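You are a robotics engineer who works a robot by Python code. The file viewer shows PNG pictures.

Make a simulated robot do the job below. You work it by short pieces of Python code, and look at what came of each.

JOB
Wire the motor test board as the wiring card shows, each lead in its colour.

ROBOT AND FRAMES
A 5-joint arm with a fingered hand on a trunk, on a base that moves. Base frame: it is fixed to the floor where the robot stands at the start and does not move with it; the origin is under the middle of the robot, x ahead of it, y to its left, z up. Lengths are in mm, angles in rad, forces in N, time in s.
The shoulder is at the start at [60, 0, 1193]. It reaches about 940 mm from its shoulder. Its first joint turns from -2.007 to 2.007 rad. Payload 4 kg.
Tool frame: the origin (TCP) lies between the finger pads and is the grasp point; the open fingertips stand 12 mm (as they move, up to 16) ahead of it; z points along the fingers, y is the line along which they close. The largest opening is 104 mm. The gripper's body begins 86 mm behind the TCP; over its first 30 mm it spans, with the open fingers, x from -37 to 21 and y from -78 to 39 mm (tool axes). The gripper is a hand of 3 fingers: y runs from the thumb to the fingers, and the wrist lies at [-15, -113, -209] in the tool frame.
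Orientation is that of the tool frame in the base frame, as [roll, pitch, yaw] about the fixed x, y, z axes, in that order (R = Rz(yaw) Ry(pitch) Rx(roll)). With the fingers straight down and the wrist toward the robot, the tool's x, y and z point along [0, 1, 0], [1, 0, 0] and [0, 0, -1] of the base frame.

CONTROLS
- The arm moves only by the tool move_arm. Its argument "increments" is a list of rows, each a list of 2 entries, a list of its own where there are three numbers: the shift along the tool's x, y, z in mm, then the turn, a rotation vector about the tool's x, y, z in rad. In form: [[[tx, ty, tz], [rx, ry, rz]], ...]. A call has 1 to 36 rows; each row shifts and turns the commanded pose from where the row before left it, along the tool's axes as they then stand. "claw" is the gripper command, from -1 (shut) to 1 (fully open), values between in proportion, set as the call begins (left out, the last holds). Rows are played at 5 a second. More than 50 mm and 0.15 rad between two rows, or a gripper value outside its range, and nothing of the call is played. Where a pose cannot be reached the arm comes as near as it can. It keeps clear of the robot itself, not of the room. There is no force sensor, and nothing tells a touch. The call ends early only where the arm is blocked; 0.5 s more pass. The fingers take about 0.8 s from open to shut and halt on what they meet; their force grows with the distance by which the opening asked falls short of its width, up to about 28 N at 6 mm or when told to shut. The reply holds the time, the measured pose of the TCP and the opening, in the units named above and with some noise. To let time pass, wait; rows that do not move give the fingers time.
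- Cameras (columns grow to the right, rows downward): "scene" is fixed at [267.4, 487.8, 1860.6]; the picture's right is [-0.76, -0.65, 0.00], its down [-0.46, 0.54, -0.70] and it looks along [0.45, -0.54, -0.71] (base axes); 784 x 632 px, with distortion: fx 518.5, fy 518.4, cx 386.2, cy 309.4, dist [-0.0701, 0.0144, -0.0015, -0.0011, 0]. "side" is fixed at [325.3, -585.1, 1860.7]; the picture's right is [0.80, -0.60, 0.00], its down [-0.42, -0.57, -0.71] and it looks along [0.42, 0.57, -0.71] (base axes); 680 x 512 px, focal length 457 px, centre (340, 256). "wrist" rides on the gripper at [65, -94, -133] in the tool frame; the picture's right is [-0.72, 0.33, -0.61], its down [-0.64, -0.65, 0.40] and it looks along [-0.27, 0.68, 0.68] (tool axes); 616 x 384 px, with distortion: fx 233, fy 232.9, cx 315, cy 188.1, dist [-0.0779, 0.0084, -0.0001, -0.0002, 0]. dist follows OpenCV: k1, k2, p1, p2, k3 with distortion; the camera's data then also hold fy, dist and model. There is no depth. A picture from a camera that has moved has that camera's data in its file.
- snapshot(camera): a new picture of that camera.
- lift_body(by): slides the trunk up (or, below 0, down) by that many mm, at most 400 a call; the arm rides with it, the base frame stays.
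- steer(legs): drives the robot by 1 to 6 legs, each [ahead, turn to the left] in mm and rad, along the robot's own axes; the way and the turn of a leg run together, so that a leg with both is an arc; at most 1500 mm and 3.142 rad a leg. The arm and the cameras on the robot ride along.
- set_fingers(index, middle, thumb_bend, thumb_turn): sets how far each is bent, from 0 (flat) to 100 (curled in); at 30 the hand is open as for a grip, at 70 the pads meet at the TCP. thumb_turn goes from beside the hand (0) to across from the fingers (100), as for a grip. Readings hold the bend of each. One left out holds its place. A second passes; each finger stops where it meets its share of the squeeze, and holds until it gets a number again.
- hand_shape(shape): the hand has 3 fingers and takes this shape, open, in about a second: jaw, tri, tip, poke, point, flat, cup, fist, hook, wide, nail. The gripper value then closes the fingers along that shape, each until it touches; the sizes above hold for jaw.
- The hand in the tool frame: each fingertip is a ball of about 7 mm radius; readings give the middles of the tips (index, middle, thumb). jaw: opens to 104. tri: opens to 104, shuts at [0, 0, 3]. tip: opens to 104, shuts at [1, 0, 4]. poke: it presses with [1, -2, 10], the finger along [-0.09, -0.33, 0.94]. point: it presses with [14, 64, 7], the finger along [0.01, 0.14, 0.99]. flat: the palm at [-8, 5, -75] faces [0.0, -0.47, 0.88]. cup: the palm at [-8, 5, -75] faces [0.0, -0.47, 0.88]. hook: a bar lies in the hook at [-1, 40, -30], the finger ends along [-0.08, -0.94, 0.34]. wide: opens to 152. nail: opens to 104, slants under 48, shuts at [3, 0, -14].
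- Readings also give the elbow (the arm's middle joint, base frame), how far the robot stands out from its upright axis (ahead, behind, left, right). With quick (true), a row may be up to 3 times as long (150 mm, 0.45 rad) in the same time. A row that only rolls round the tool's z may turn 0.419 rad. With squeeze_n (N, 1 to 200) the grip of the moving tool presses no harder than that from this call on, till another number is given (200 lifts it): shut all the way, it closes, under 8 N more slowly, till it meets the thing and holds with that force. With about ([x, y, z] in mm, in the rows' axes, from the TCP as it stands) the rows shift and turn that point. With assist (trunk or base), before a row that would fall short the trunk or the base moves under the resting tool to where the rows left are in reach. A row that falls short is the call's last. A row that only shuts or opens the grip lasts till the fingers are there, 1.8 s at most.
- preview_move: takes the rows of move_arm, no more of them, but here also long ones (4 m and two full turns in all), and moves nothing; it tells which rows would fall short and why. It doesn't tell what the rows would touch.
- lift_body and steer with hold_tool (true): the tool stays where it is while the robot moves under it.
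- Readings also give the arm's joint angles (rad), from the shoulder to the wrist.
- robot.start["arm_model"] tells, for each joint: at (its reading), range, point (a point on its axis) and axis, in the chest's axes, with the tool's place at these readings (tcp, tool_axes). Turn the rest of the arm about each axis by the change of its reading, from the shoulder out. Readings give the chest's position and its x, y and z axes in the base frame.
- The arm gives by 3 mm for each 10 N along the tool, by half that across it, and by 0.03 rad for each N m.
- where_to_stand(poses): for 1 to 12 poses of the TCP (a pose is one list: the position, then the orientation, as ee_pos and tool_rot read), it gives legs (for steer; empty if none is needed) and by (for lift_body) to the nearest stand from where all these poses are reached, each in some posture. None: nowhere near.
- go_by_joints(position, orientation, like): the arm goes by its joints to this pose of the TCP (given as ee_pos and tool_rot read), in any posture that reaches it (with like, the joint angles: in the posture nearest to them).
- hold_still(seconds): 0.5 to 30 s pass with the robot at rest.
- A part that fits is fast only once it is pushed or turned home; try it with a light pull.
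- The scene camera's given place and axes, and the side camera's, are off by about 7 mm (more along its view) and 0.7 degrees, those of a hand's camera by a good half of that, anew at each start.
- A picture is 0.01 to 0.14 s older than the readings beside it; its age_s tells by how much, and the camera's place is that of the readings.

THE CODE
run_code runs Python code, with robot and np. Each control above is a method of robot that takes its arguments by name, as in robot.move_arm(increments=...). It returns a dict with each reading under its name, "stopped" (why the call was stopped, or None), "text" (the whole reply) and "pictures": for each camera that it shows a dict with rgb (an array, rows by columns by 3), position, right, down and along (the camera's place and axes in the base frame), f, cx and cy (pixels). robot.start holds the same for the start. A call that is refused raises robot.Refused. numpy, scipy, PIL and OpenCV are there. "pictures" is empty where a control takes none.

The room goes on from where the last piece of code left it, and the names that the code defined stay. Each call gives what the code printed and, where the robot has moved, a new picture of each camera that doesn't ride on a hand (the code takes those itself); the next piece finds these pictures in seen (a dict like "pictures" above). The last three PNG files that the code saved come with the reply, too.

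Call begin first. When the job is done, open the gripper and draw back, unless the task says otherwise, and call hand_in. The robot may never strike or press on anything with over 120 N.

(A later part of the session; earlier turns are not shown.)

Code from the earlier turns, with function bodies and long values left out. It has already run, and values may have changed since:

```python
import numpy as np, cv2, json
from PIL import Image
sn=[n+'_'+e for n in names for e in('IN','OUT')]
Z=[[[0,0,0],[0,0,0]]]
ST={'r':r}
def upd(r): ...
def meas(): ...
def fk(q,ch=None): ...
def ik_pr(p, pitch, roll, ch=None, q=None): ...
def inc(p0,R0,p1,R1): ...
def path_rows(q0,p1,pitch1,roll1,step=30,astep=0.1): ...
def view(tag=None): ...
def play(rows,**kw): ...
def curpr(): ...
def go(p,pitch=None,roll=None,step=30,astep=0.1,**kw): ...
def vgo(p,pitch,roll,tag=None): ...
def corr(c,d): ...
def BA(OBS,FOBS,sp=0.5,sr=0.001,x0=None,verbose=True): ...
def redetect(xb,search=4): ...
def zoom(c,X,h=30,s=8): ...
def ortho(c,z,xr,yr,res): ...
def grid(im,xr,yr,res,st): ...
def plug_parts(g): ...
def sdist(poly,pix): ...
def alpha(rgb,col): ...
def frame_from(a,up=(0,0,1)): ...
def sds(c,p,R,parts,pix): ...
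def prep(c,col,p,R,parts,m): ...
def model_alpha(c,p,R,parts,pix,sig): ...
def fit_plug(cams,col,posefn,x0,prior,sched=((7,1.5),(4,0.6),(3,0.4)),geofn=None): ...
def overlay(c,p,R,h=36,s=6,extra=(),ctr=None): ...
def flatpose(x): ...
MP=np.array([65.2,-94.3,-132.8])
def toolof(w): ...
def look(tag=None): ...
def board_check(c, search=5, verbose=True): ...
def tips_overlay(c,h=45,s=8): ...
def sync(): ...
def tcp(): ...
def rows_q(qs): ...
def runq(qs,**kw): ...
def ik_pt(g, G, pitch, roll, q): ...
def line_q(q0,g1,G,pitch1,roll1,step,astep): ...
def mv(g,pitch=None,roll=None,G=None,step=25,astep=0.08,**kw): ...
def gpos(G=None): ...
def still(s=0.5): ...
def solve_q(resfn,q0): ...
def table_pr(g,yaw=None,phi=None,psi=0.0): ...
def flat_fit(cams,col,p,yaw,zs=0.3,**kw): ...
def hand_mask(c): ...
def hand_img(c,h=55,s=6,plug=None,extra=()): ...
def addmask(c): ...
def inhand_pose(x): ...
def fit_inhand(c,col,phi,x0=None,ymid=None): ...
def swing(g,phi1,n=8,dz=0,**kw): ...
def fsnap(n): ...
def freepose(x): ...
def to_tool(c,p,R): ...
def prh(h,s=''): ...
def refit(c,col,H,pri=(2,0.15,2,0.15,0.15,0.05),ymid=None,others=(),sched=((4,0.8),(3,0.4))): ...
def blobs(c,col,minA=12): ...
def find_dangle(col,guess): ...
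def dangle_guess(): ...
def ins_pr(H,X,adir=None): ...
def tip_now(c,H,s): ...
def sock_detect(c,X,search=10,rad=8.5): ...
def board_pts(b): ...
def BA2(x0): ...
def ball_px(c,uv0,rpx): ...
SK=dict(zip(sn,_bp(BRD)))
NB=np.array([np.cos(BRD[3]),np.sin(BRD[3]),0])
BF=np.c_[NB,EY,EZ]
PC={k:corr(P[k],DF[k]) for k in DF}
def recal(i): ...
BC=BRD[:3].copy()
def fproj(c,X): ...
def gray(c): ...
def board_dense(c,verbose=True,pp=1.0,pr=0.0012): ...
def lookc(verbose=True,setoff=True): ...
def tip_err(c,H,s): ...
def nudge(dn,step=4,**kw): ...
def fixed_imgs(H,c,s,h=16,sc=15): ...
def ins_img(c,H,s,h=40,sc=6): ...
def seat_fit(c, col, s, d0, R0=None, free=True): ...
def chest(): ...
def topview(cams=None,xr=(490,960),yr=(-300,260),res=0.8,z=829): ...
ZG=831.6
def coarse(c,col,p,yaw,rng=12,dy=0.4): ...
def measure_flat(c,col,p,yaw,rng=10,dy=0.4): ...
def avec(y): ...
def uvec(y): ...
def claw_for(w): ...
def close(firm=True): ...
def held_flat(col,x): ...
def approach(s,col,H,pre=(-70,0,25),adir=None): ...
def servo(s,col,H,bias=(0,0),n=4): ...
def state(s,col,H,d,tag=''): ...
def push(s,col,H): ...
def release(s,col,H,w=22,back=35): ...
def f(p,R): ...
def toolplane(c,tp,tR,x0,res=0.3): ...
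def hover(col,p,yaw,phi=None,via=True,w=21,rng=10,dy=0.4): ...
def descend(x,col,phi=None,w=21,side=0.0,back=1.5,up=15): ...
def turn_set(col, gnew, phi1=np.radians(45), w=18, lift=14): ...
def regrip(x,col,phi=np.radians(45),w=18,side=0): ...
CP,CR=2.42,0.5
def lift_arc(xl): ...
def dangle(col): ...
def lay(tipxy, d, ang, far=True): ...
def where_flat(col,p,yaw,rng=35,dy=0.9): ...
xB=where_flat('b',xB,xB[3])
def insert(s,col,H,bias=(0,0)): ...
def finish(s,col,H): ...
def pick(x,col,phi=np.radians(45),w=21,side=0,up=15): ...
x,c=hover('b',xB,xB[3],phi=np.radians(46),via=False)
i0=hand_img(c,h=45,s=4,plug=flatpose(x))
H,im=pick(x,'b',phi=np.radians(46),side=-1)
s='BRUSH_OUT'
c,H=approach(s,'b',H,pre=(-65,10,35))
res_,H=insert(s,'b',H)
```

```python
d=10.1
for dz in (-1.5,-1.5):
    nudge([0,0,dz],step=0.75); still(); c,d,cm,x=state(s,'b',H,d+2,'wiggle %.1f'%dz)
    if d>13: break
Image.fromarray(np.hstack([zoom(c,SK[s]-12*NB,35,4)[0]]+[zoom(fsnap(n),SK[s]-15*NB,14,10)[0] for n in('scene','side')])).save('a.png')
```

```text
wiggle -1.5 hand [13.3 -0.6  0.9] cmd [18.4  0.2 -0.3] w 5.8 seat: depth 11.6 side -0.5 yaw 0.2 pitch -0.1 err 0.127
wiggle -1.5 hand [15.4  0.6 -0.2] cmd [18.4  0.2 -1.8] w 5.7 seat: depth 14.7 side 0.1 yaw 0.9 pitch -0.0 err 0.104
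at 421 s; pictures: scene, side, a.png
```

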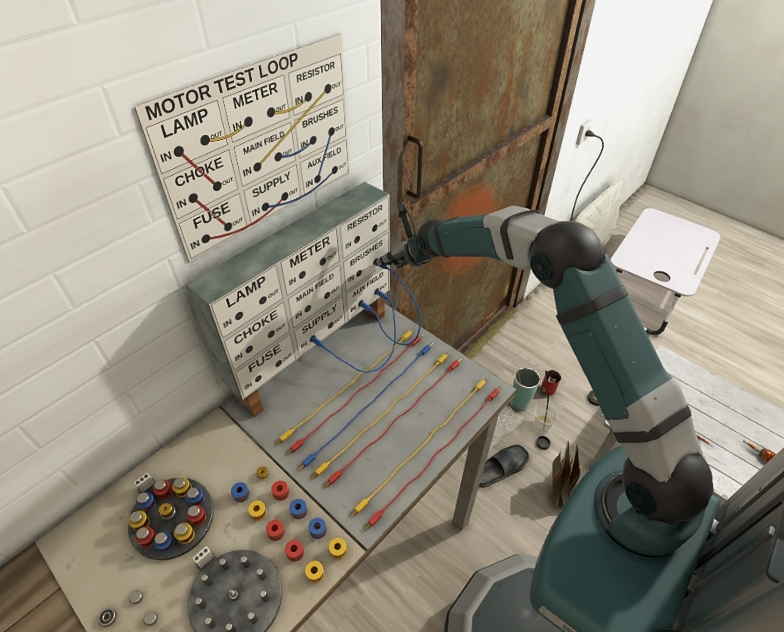

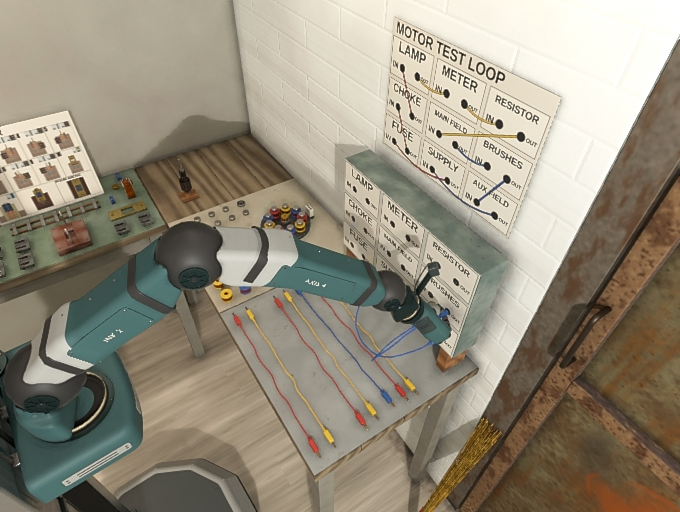

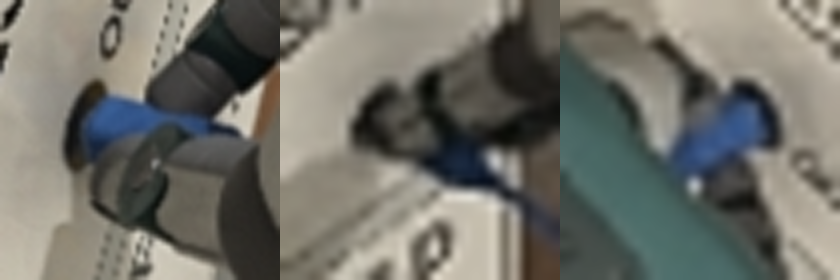

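```python
def push(s,col,H):
    ims=[]; cm=(BF.T@(gpos(H['tip'])-SK[s]))[0]; zo=0
    nudge([4-cm,0,0],step=1.5); still(); c,d,cm,x=state(s,col,H,3,'enter'); ims.append(zoom(c,SK[s]-12*NB,28,5)[0])
    if d<1.5: return 'blocked',ims
    nudge([4,0,-0.3],step=1.3); still(); c,d,cm,x=state(s,col,H,d+2.5,'push')
    if d<4.8:
        for zt,dn in ((1.5,1.0),(-1.5,0),(2.7,0),(-2.7,0)):
            nudge([dn,0,zt-zo],step=1); zo=zt; still(); c,d,cm,x=state(s,col,H,d+1,'wiggle %.1f'%zt)
            if d>6.0: break
        else: ims.append(zoom(c,SK[s]-12*NB,28,5)[0]); return 'stuck',ims
    for k in range(7):
        st_=min(4.5,max(d+9-cm,0),max(23-cm,0))
        nudge([st_,0,-0.07*st_],step=1.3); still(); d0=d; c,d,cm,x=state(s,col,H,min(d+3.5,16.5),'push')
        if d>15.5 and cm>d+3.5: break
        if cm-d>7:
            z0=zo;d0=d
            for zt in (-1.3,1.2,-2.6,2.4):
                nudge([0,0,z0+zt-zo],step=0.8); zo=z0+zt; still(); c,d,cm,x=state(s,col,H,min(d+1.5,16.5),'wiggle %.1f'%zo)
                if d>d0+1.2 or d>15.5: break
            else: ims.append(zoom(c,SK[s]-12*NB,28,5)[0]); return 'stuck deep',ims
    ims.append(zoom(c,SK[s]-12*NB,28,5)[0]); return ('home' if d>15.5 else 'unsure'),ims
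nudge([2,0,0.5],step=1); d=finish(s,'b',H); print(d)
if min(d)>15.3: Image.fromarray(np.hstack(release(s,'b',H))).save('a.png')
```

```text
press hand [17.7 -0.1  0.2] cmd [23.5  0.3 -1.3] w 5.7 seat: depth 17.2 side -0.2 yaw 1.6 pitch -0.0 err 0.128
pull hand [15.7  0.6 -0.2] cmd [15.2  0.2 -1.3] w 7.6 seat: depth 17.4 side -0.2 yaw 2.0 pitch -0.0 err 0.109
press hand [17.7 -0.1 -0.2] cmd [22.   0.3 -1.3] w 5.9 seat: depth 17.5 side -0.3 yaw 1.8 pitch -0.0 err 0.121
(np.float64(17.15426478911918), np.float64(17.448622127935497), np.float64(17.50726651996245))
seat: depth 16.5 side -0.3 yaw -0.7 pitch 0.1 err 0.076
seat: depth 17.4 side -0.3 yaw -0.2 pitch 0.1 err 0.088
at 433 s; pictures: scene, side, a.png
```

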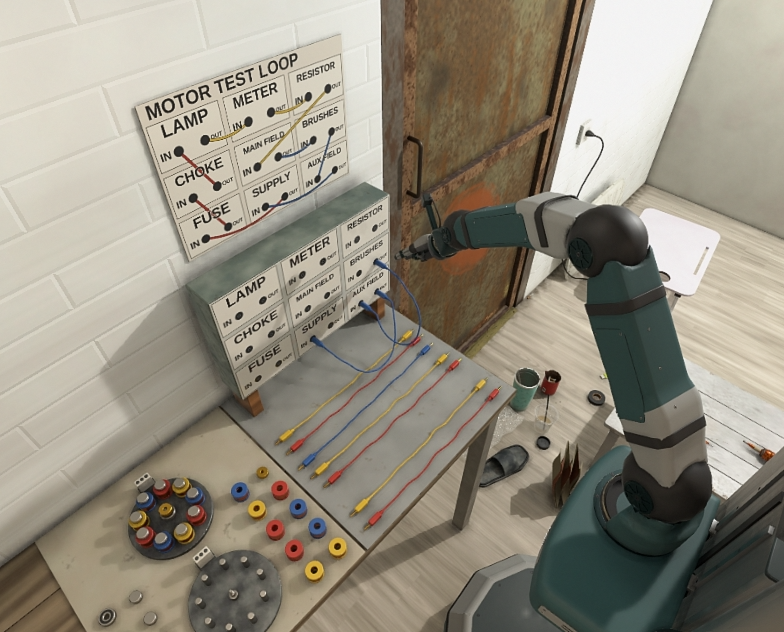

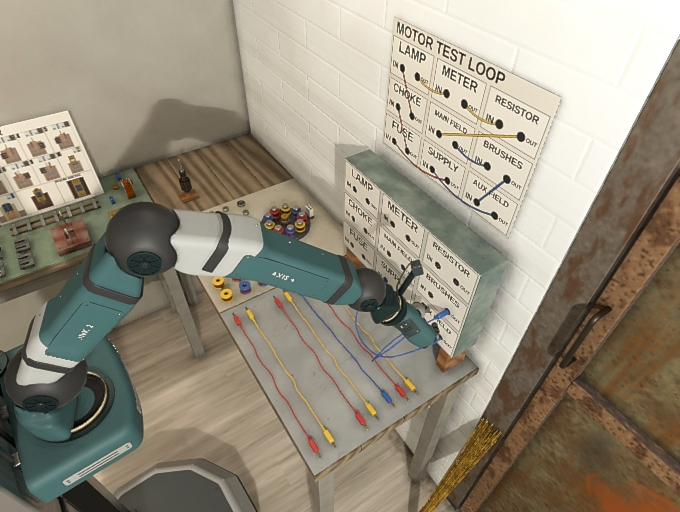

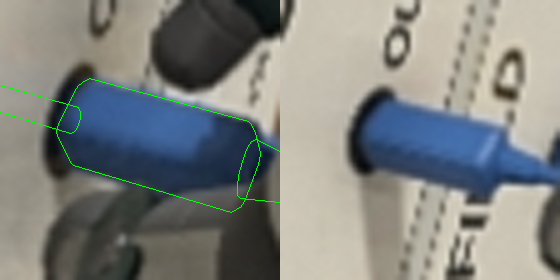

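```python
mv(gpos()+[-40,0,70]); mv((760,60,1100),2.4,0.4)
x,c=hover('y',(840.4,169.6),1.505,w=20); i0=hand_img(c,h=45,s=4,plug=flatpose(x))
c,h,x=descend(x,'y',w=20,side=-1); i1=hand_img(c,h=36,s=5,plug=h['world'])
close(); c,H=held_flat('y',x); i2=hand_img(c,h=36,s=5,plug=H['world'])
Image.fromarray(np.hstack([i0,i1,i2])).save('a.png')
pr_pick=curpr()
def lift_straight(xl,y=195,top=1300):
    mv(gpos()+[0,0,25],step=6); mv((xl,y-15,930),CP,CR,step=14); mv((xl,y,1150),step=16); mv((xl,y,top),step=12); still(2)
lift_straight(838); d=dangle('y')
```

```text
flat plug [840.232 169.779] yaw 86.4 score 1.39 err 0.102
fix True aligned phi 12.1 True hand yaw at 45: 57.6
down: G [843.1 169.  831.6] target [841.1 168.2 831.6] fix True tips [ 0.7 15.3  4.1] [  0.6 -15.8   2.1] moved 2.0
  plug in tool (err 0.14) centre [1.055 0.737 5.788] phi 12.0 skew -0.6 tip [31.371  0.401 12.254]
closed: width 4.4 tips [1.6 8.5 4.3] [ -0.5 -12.4   2.1]
held, flat fit (err 0.14) centre [ 1.317 -1.05   6.351] phi 12.1 skew -3.1 tip [31.59  -2.714 12.814]
dangling [792.393 131.054 979.55 ] [0.34, 0.26] guess [832.208 137.29  933.   ]
at 464 s; pictures: scene, side, a.png
```

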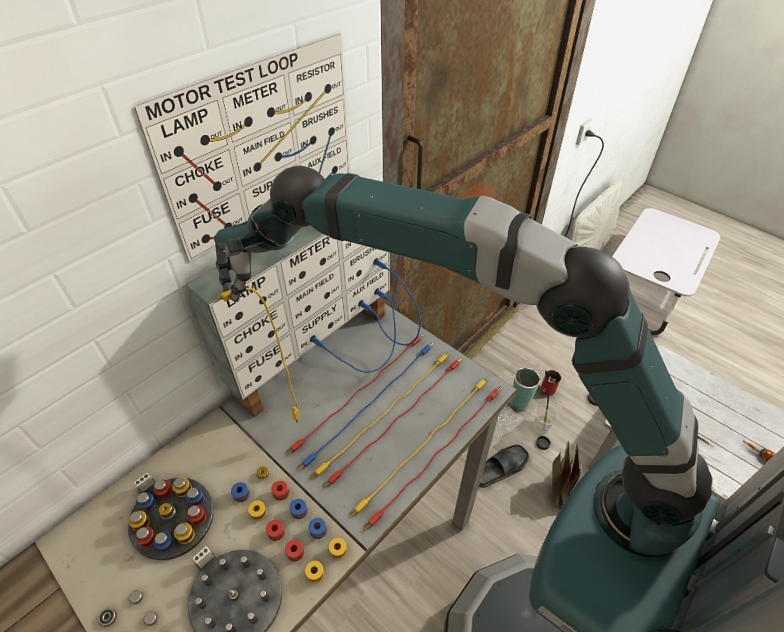

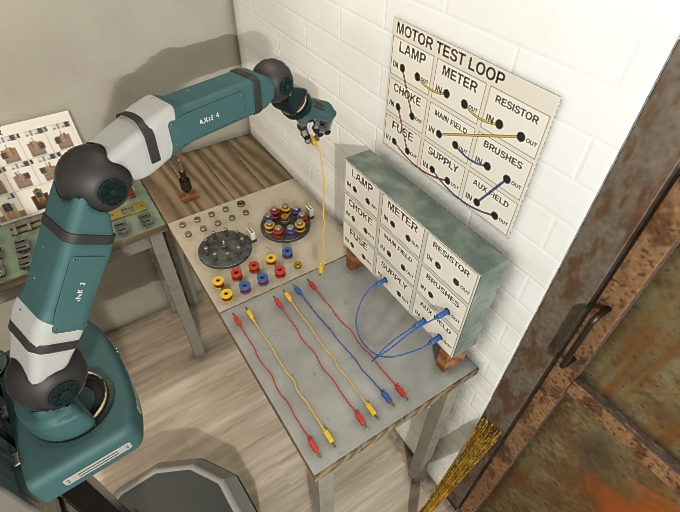

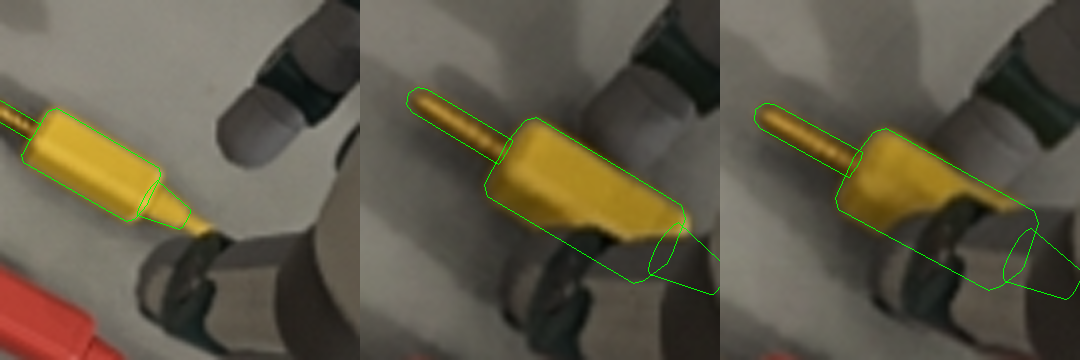

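```python
mv((680,150,1300),step=12); mv((655,-190,1300),2.48,0.0,step=12); still(8); d=dangle('y'); still(2.3); d=dangle('y')
```

```text
dangling [ 621.922 -245.737  933.219] [1.45, 1.61] guess [ 634.533 -244.269  933.   ]
dangling [ 627.638 -242.906  921.841] [0.49, 0.54] guess [ 634.533 -244.269  933.   ]
at 489 s; pictures: scene, side
```

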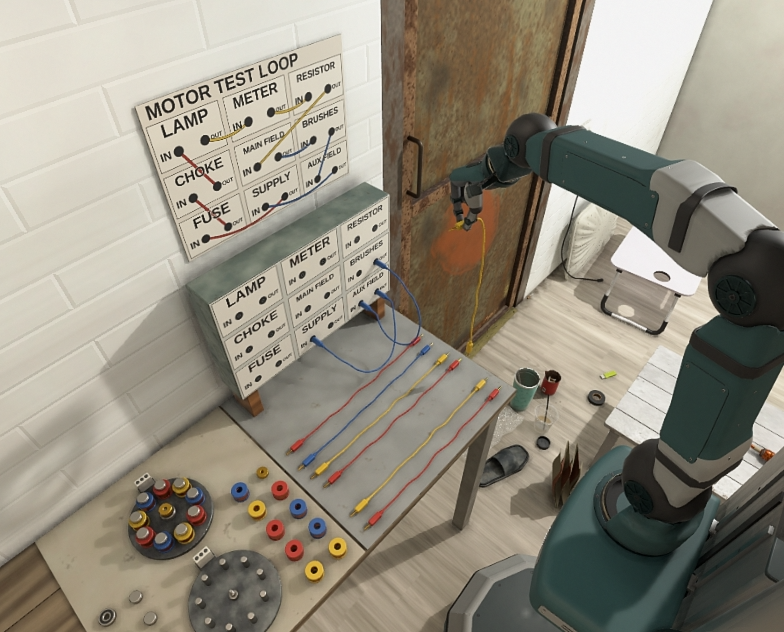

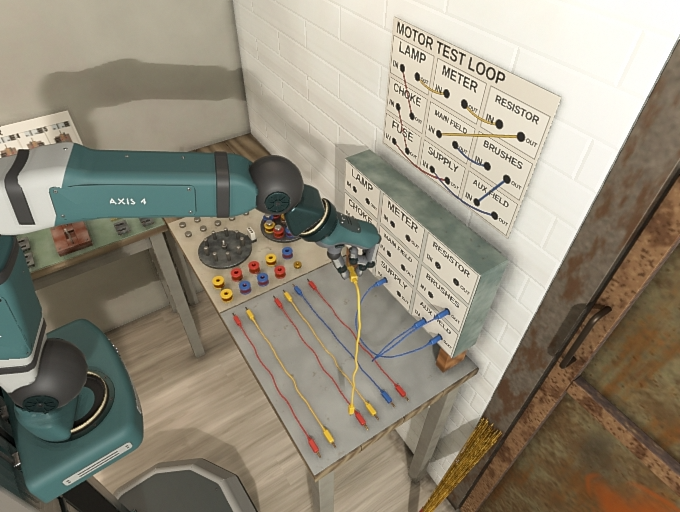

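```python
lay((617,-255),np.array([627,-243,920.]),np.radians(89))
ph0=np.radians(12); pi_,ro_,_,_,ok=table_pr(np.array([636,170,ZG+14]),phi=ph0)
mv((634,60,1010),step=12); mv((635,135,915),pi_,ro_,step=12); mv((636,168,ZG+6),step=8); still(); lookc(False)
x,c=turn_set('y',np.array([648,170.]),lift=12); xY1=x
i0=hand_img(c,h=45,s=4,plug=flatpose(x))
upd(robot.move_arm(increments=Z*2,claw=claw_for(22))); mv(gpos()+[0,0,30],step=6); mv(gpos()+[0,-30,120])
Image.fromarray(i0).save('a.png')
```

```text
flat plug [650.758 177.457] yaw 77.1 score 1.30 err 0.092
hand yaw 61.6
at 523 s; pictures: scene, side, a.png
```

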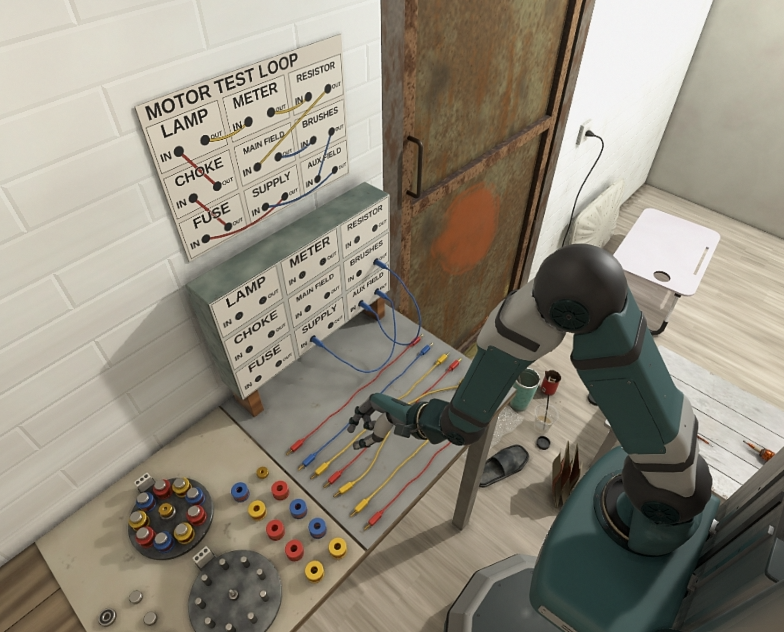

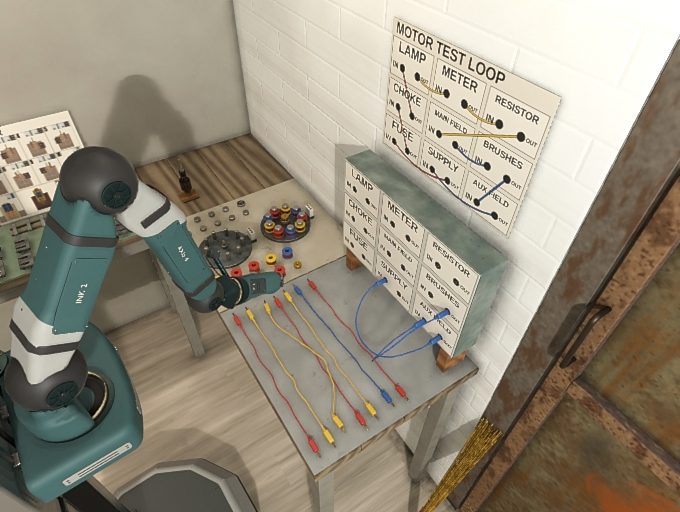

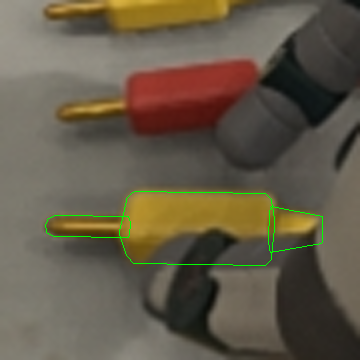

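```python
x,c=hover('r',(803.5,170.9),1.528,w=20); i0=hand_img(c,h=45,s=4,plug=flatpose(x))
c,h,x=descend(x,'r',w=20,side=-0.5)
close()
x,c=turn_set('r',np.array([822,168.])); i1=hand_img(c,h=36,s=5,plug=flatpose(x))
H,im=regrip(x,'r')
Image.fromarray(np.hstack([i0,i1,im])).save('a.png')
lift_straight(815,y=200); 
Image.fromarray(topview(res=1.0)).save('b.png')
```

```text
flat plug [802.948 170.989] yaw 87.6 score 1.38 err 0.061
fix True aligned phi 11.7 True hand yaw at 45: 58.4
down: G [803.5 169.5 832.3] target [803.4 169.5 831.6] fix True tips [ 0.6 16.   3.8] [ -0.7 -17.1   2.7] moved 0.0
  plug in tool (err 0.07) centre [ 1.289 -0.456  6.559] phi 11.7 skew -0.4 tip [31.639 -0.674 12.868]
closed: width 9.1 tips [0.2 9.1 3.1] [ -0.7 -11.7   2.3]
flat plug [823.226 172.873] yaw 71.0 score 1.28 err 0.062
hand yaw 57.8
down: G [822.5 170.8 832.4] target [822.7 171.5 831.6] fix True tips [ 0.8 16.   4.2] [  1.3 -15.7   2.9] moved 1.5
  plug in tool (err 0.08) centre [-0.261 -0.309  7.11 ] phi 45.3 skew -13.3 tip [20.961 -7.458 28.546]
closed: width 5.4 tips [ 0.9 10.5  4. ] [  1.9 -10.3   2.7]
held, flat fit (err 0.10) centre [ 0.008 -0.02   6.581] phi 45.3 skew -5.0 tip [21.734 -2.709 28.53 ]
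lifted 0.075 centre [-0.482 -0.002  6.666] phi 46.1 skew -7.1 tip [20.837 -3.832 28.843]
at 564 s; pictures: scene, side, a.png, b.png
```

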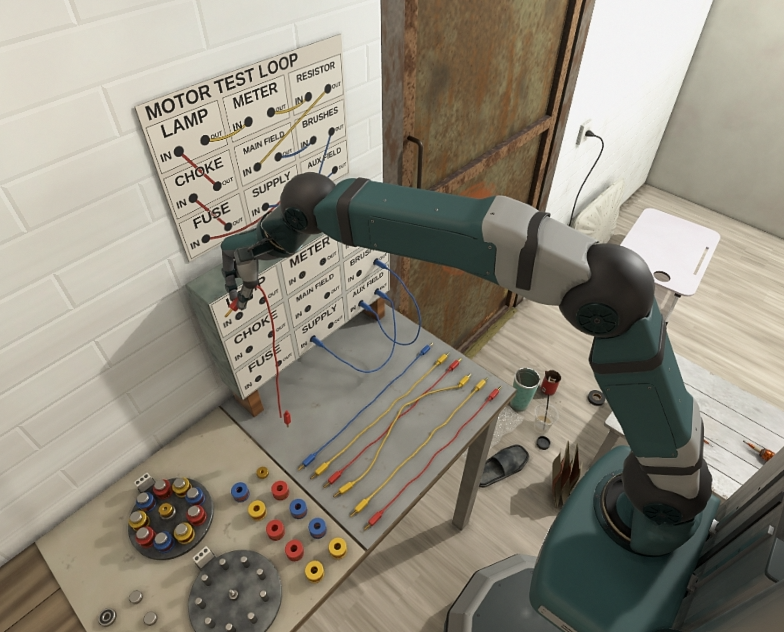

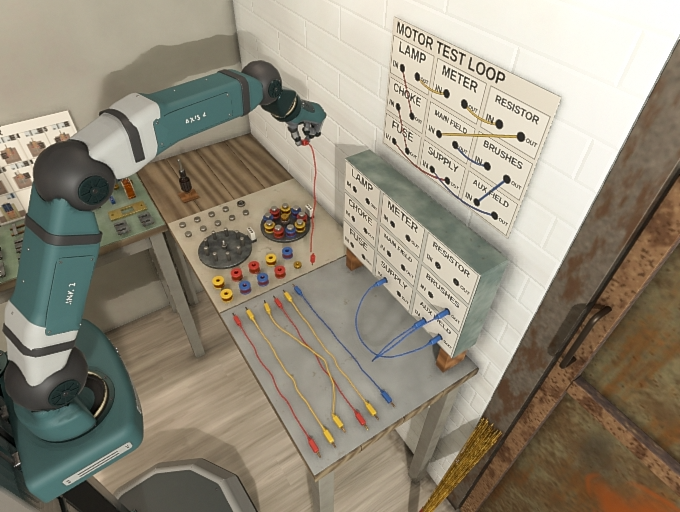

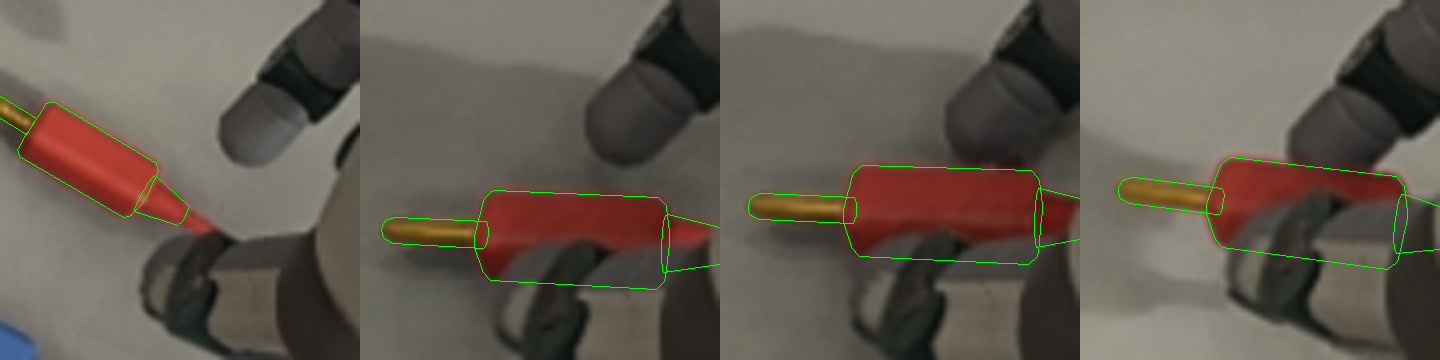

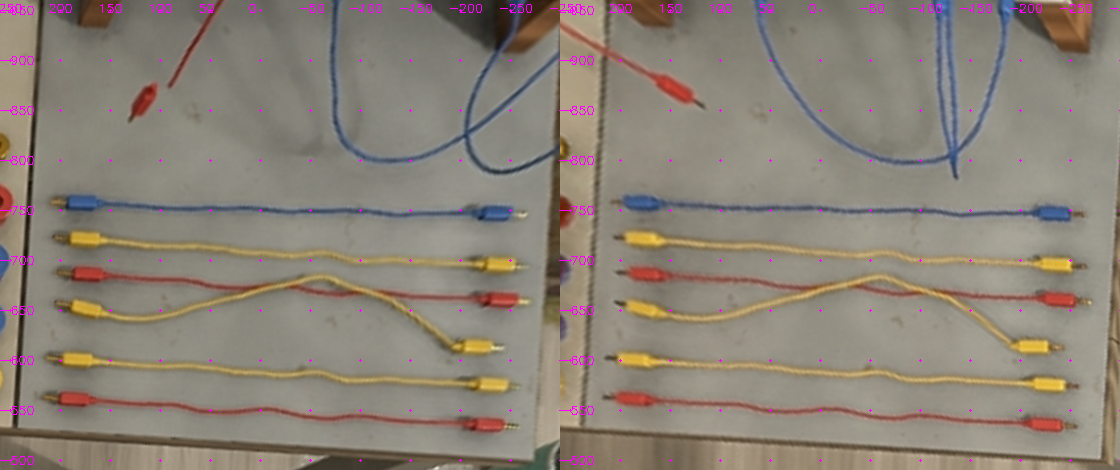

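```python
still(8); d=dangle('r')
sc=fsnap('scene'); sd=fsnap('side'); Y=np.array([612,-215,829.])
Image.fromarray(np.hstack([zoom(sc,d,22,7)[0],zoom(sd,d,22,7)[0],zoom(sc,Y,22,7)[0],zoom(sd,Y,22,7)[0]])).save('a.png')
```

```text
dangling [837.681 158.228 871.205] [1.33, 1.0] guess [814.603 142.001 933.   ]
at 577 s; pictures: scene, side, a.png
```

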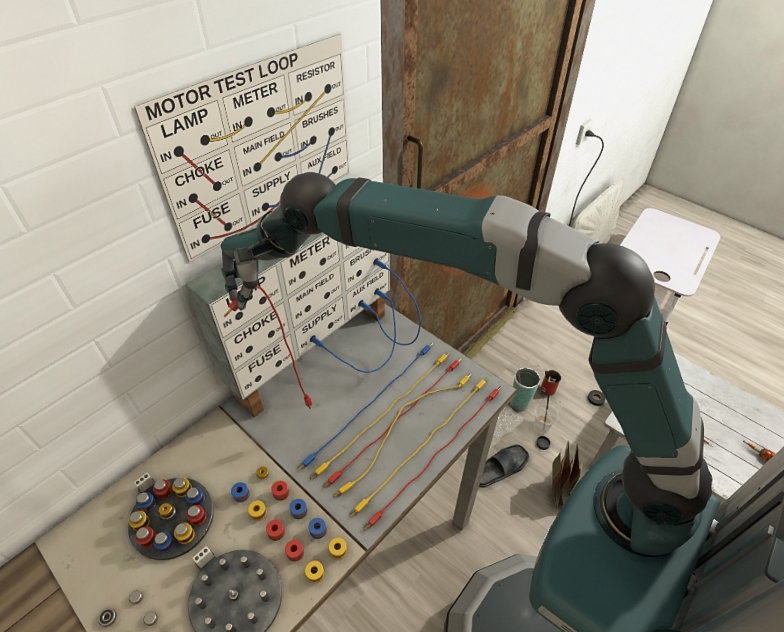

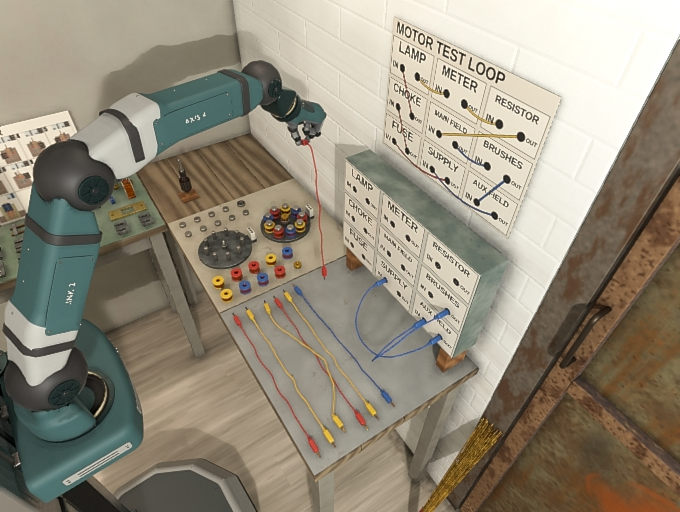

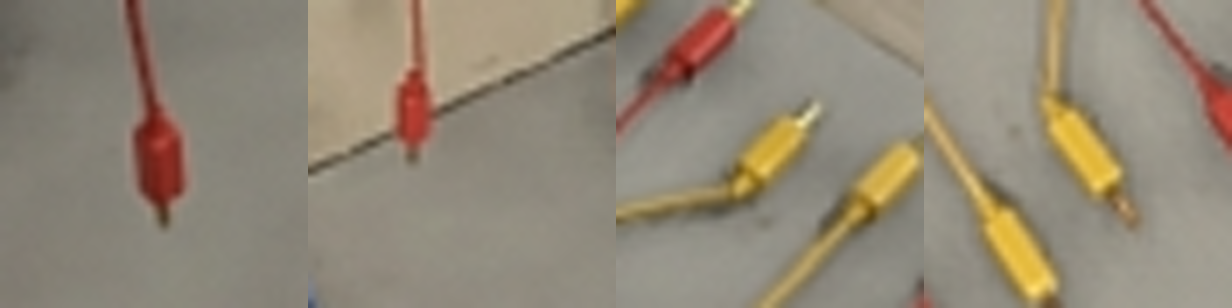

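```python
def settle(col,tol=4,n=8):
    for k in range(n):
        still(8); p,R=tcp(); a=R@H['a']; a[2]=0; a/=np.linalg.norm(a); gs=gpos()-56*a-[0,0,372]; ds=[]
        for j in range(3):
            d,e=find_dangle(col,gs); ds.append(d if d is not None else gs*np.nan); still(0.5) if j<2 else None
        ds=np.array(ds); sp=np.nanmax(np.nanmax(ds,0)[:2]-np.nanmin(ds,0)[:2])
        if sp<2*tol: break
    d=np.nanmean(ds,0); print('dangling',d.round(1),'spread %.1f'%sp,'waits',k+1,'offset',(d-gpos()).round(1)); return d
mv((872,225,1290),step=8)
d=settle('r')
lay((872,172),d,np.radians(-124))
xB=where_flat('r',(850,145),np.radians(55))
s='SUPPLY_OUT'
c,H=approach(s,'r',H,pre=(-70,15,55))
xB=where_flat('r',xB,xB[3])
```

```text
dangling [864.6 169.  918.2] spread 0.0 waits 1 offset [  -7.4  -56.  -371.8]
scene [848. 120.] yaw 65 score 1.16
side [853. 124.] yaw 62 score 1.00
dense n 13759 shift [ 0.638 -1.811  0.644] rot [0.534 1.752 1.437] res 0.052 sd [0.09 0.06 0.05]
at board 0.084 centre [0.569 0.006 7.502] phi 43.8 skew -1.3 tip [22.935 -0.703 28.955]
(array([-19.574,  -2.488,  -2.474]), array([-5.528, -2.895]))
scene [849. 121.] yaw 62 score 1.17
side [819.  75.] yaw 52 score 0.21
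at 615 s; pictures: scene, side
```

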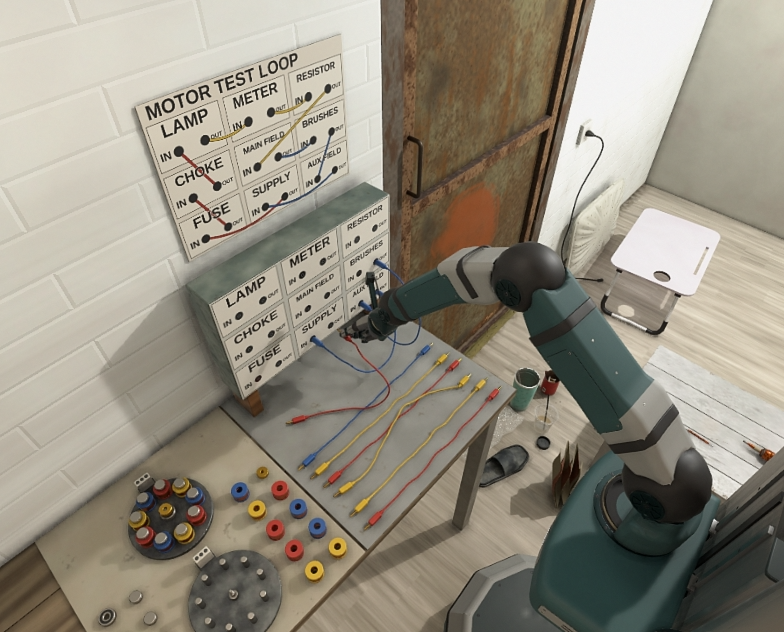

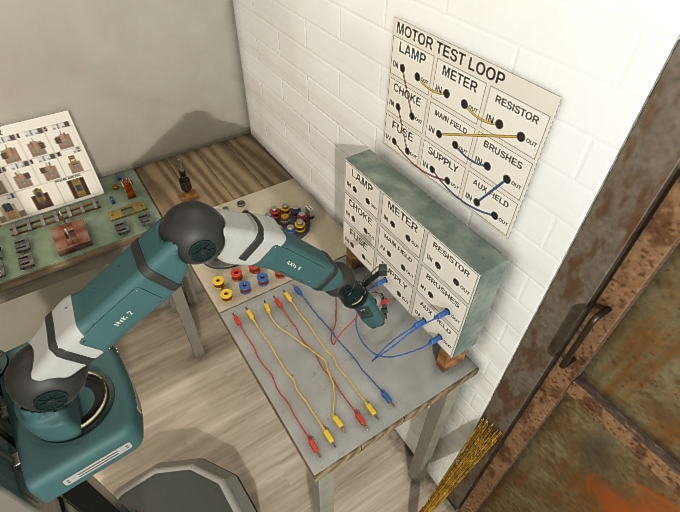

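```python
res_,H=insert(s,'r',H)
if res_=='done':
    mv(gpos()+[-30,0,70]); mv((800,70,1010),2.2,1.05)
    x,c=hover('r',xB,xB[3],phi=np.radians(45),via=False); i0=hand_img(c,h=45,s=4,plug=flatpose(x))
    H,im=pick(x,'r')
    Image.fromarray(np.hstack([i0,im])).save('b.png')
```

```text
before servo 0.085 centre [0.591 0.018 7.574] phi 44.1 skew -1.1 tip [22.851 -0.584 29.141]
servo [-8.536  0.404  0.117] [-0.048 -0.149] True
servo [-4.758  0.385  0.177] [-0.032 -0.141] True
enter hand [ 4.4  0.4 -0.8] cmd [4.  0.4 0.3] w 5.5 seat: depth 3.4 side 0.0 yaw -0.9 pitch -0.0 err 0.100
push hand [ 6.9  0.3 -0.7] cmd [ 8.   0.4 -0. ] w 5.5 seat: depth 5.2 side -0.0 yaw -0.4 pitch -0.0 err 0.118
push hand [10.6 -0.1 -0.3] cmd [12.5  0.5 -0.4] w 5.5 seat: depth 8.9 side -0.1 yaw 0.2 pitch -0.0 err 0.114
push hand [13.5 -0.5 -0.4] cmd [17.   0.5 -0.7] w 5.5 seat: depth 11.2 side -0.1 yaw 0.9 pitch -0.0 err 0.105
push hand [14.3 -0.2 -0.9] cmd [20.2  0.5 -0.9] w 5.3 seat: depth 11.8 side -0.2 yaw 0.5 pitch -0.0 err 0.102
wiggle -1.3 hand [16.8 -0.2 -0.7] cmd [20.2  0.5 -2.2] w 5.5 seat: depth 15.3 side -0.3 yaw 0.3 pitch -0.0 err 0.115
push hand [18.1 -0.1 -0.7] cmd [23.   0.5 -2.4] w 5.4 seat: depth 17.3 side -0.3 yaw 0.5 pitch -0.1 err 0.147
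home
press hand [18.1 -0.1 -0.7] cmd [23.5  0.5 -2.4] w 5.7 seat: depth 16.8 side -0.3 yaw 0.2 pitch -0.0 err 0.151
pull hand [15.9  1.1 -1. ] cmd [14.8  0.5 -2.4] w 5.7 seat: depth 17.6 side 0.3 yaw -1.1 pitch 0.0 err 0.145
press hand [17.6  0.5 -0.9] cmd [22.   0.5 -2.4] w 5.7 seat: depth 17.8 side -0.0 yaw 0.3 pitch -0.1 err 0.124
seat: depth 16.8 side -0.1 yaw -0.7 pitch 0.1 err 0.081
seat: depth 16.6 side -0.1 yaw -0.2 pitch 0.2 err 0.081
RESULT SUPPLY_OUT done
flat plug [849.762 121.048] yaw 57.3 score 1.34 err 0.052
fix True aligned phi 37.9 True hand yaw at 45: 53.3
down: G [848.9 119.7 832.3] target [849.  119.8 831.6] fix True tips [-0.2 16.9  3.6] [  1.1 -19.3   3.9] moved 1.7
  plug in tool (err 0.08) centre [-0.606  0.05   6.575] phi 45.2 skew -5.1 tip [21.143 -2.719 28.491]
closed: width 3.5 tips [1.1 9.4 3.6] [  0.9 -11.8   3.3]
held, flat fit (err 0.10) centre [-0.32  -0.577  6.52 ] phi 45.2 skew -2.7 tip [21.502 -2.021 28.491]
lifted 0.076 centre [-0.489 -0.561  6.343] phi 44.5 skew -4.1 tip [21.563 -2.76  28.02 ]
at 659 s; pictures: scene, side, a.png, b.png
```

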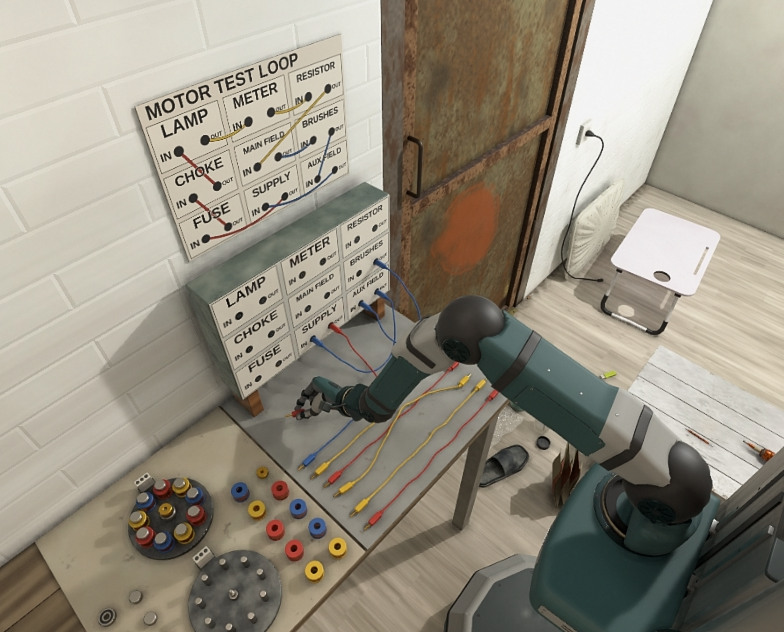

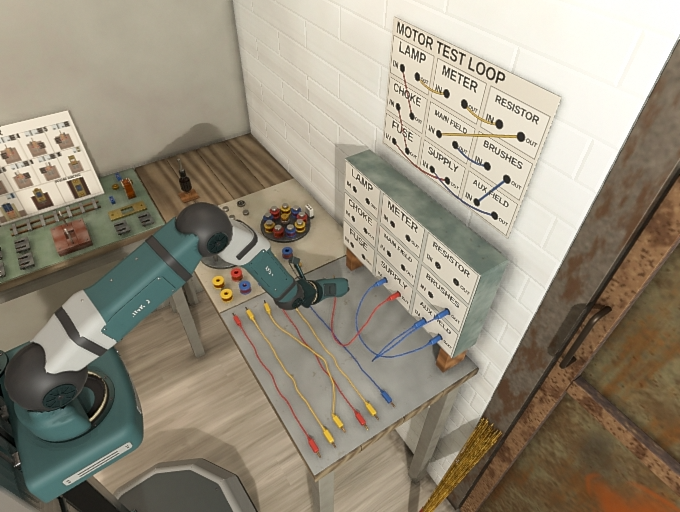

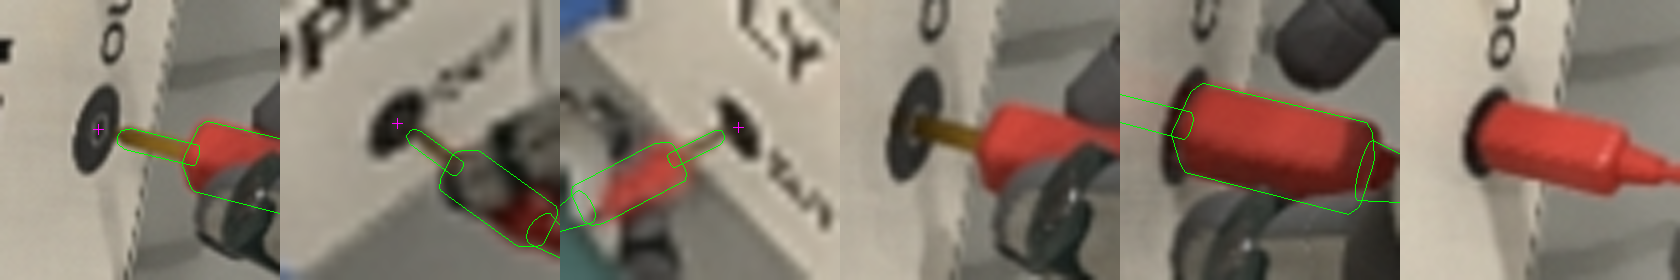

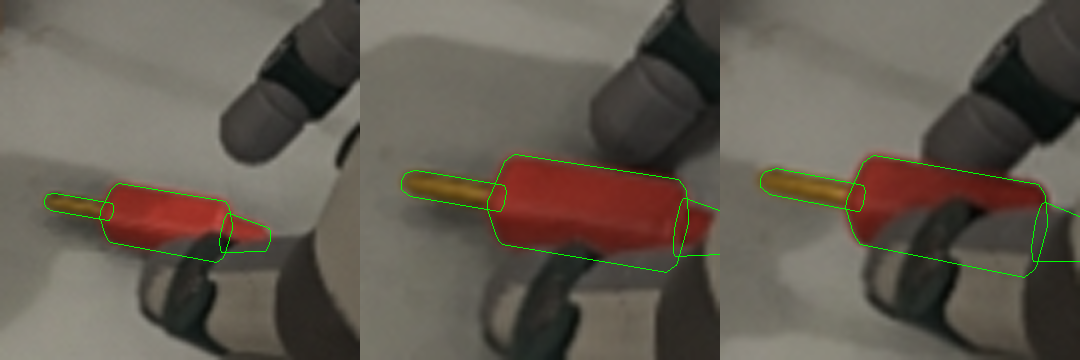

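```python
s='FUSE_IN'
mv(gpos()+[-20,0,70],step=12)
c,H=approach(s,'r',H,pre=(-65,0,15))
res_,H=insert(s,'r',H)
if res_=='done':
    mv(gpos()+[-60,0,120]); mv((560,-60,1250),2.4,0.3); still()
    Image.fromarray(topview(res=1.0)).save('b.png')
```

```text
dense n 10679 shift [ 0.303 -1.31  -0.258] rot [0.85  2.547 0.149] res 0.045 sd [0.08 0.09 0.05]
at board 0.317 centre [ 0.594 -0.601  6.658] phi 21.7 skew -15.6 tip [28.336 -8.936 17.7  ]
(array([-23.99 ,  -6.148,  12.317]), array([-11.095,  21.369]))
before servo 0.317 centre [ 0.767 -0.645  6.615] phi 21.8 skew -15.7 tip [28.472 -9.032 17.711]
STOPPED stopped in row 9: the arm was blocked; the commanded pose is now the measured one
!! off course [-0.006 -0.039  0.071 -0.071  0.022] t: 672.8
ee_pos: [888.4, 142.9, 951.8]
tool_rot: [-2.387, -0.128, -0.539]
width: 4.8
shape: tip
bend: [67.0, 100.0, 67.0, 100.0]
fingertips: [[1.7, 8.1, 4.2], [-8.0, -1.8, -58.7], [1.4, -11.7, 3.2]]
joint angles: [-0.176, 1.108, 0.0, 0.948, 0.0, 0.92, 2.276]
elbow: [496.0, 60.2, 1310.6]
joints allow
Traceback (most recent call last):
  File "code52", line 3, in insert
    c,H=servo(s,col,H,bias); top=np.hstack([ins_img(c,H,s,35,4)]+fixed_imgs(H,c,s,14,10))
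        ~~~~~^^^^^^^^^^^^^^
  File "code44", line 5, in servo
    pi_,ro_,ok=ins_pr(H,SK[s]-8*NB); mv(SK[s]-8*NB+bias[0]*EY+bias[1]*EZ,pi_,ro_,G=H['tip'],step=4); still()
                                     ~~^^^^^^^^^^^^^^^^^^^^^^^^^^^^^^^^^^^^^^^^^^^^^^^^^^^^^^^^^^^^
  File "code17", line 39, in mv
    return runq(line_q(ST['qc'],g,GP if G is None else G,pitch,roll,step,astep),**kw)
  File "code17", line 15, in runq
    if r['stopped']: sync(); raise Exception('stopped: %s'%r['stopped'])
                             ^^^^^^^^^^^^^^^^^^^^^^^^^^^^^^^^^^^^^^^^^^^
Exception: stopped: stopped in row 9: the arm was blocked; the commanded pose is now the measured one
at 673 s; pictures: scene, side
```

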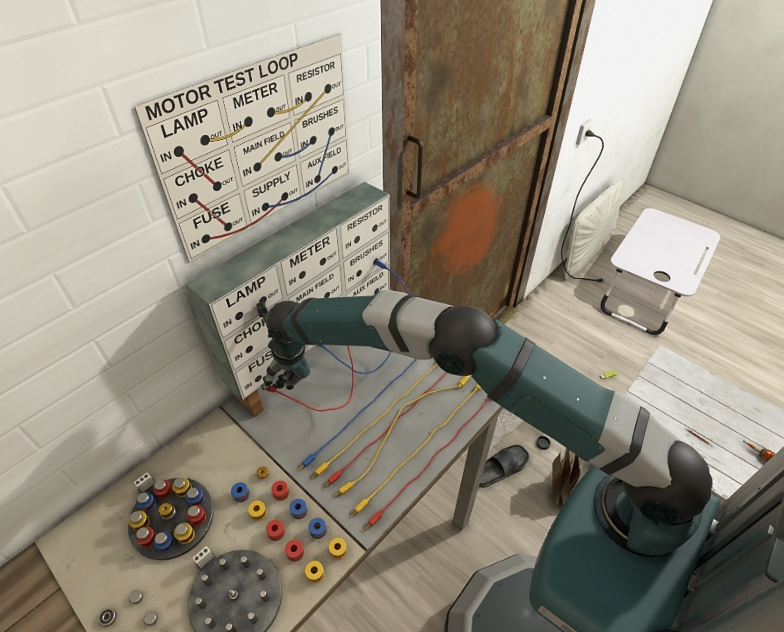

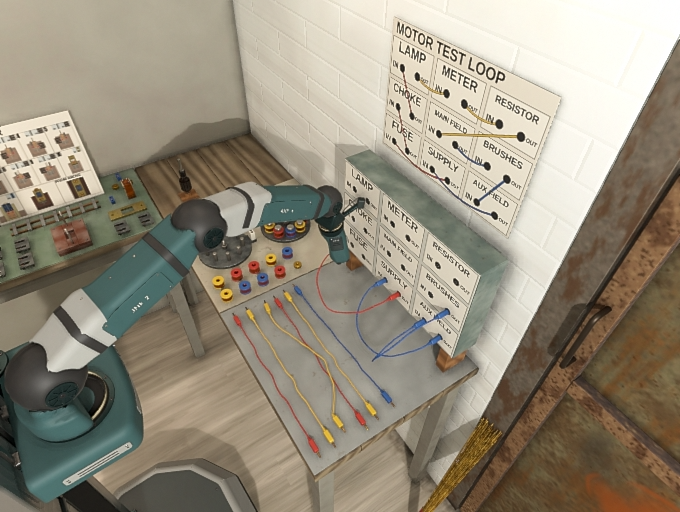

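```python
print(ST['r']['text'])
cbad=c; Hgood=None
p,R=meas(); print('camera centre from the panel',(BC-(p+R@MP))@NB)
sync(); mv(gpos()-45*NB,step=8); still(1)
c=lookc()
for n in('scene','side'):
    cc=fsnap(n); ds=[]
    for k in sn:
        b=sock_detect(cc,SK[k],search=4); b0=sock_detect(PC[n],SK[k],search=4)
        if b and b0: ds.append(b[1]-b0[1])
    print(n,len(ds),'socket shift px',np.median(ds,0))
Image.fromarray(np.hstack([hand_img(cbad,h=45,s=5,plug=H['world']),hand_img(c,h=45,s=5)])).save('a.png')
```

```text
t: 672.8
ee_pos: [888.4, 142.9, 951.8]
tool_rot: [-2.387, -0.128, -0.539]
width: 4.8
shape: tip
bend: [67.0, 100.0, 67.0, 100.0]
fingertips: [[1.7, 8.1, 4.2], [-8.0, -1.8, -58.7], [1.4, -11.7, 3.2]]
joint angles: [-0.176, 1.108, 0.0, 0.948, 0.0, 0.92, 2.276]
elbow: [496.0, 60.2, 1310.6]
joints allow a turn about the tool's z of: [0.0, 0.0]
trunk travel left (down, up): [-706.0, 284.0]
robot x, y, heading: [119.0, -0.6, 0.004]
stands out: [813.0, 286.0, 326.0, 326.0]
chest position: [117.3, 0.4, 1192.6]
chest axes: [[1.0, -0.0002, 0.0005], [0.0002, 1.0, 0.0], [-0.0005, 0.0, 1.0]]
stopped in row 9: the arm was blocked; the commanded pose is now the measured one
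camera centre from the panel 11.92618705613469
dense n 9949 shift [ 0.132 -0.978  1.193] rot [1.207 1.503 0.345] res 0.048 sd [0.07 0.08 0.05]
scene 12 socket shift px [ 0.004 -0.   ]
side 13 socket shift px [ 0.003 -0.002]
at 676 s; pictures: scene, side, a.png
```

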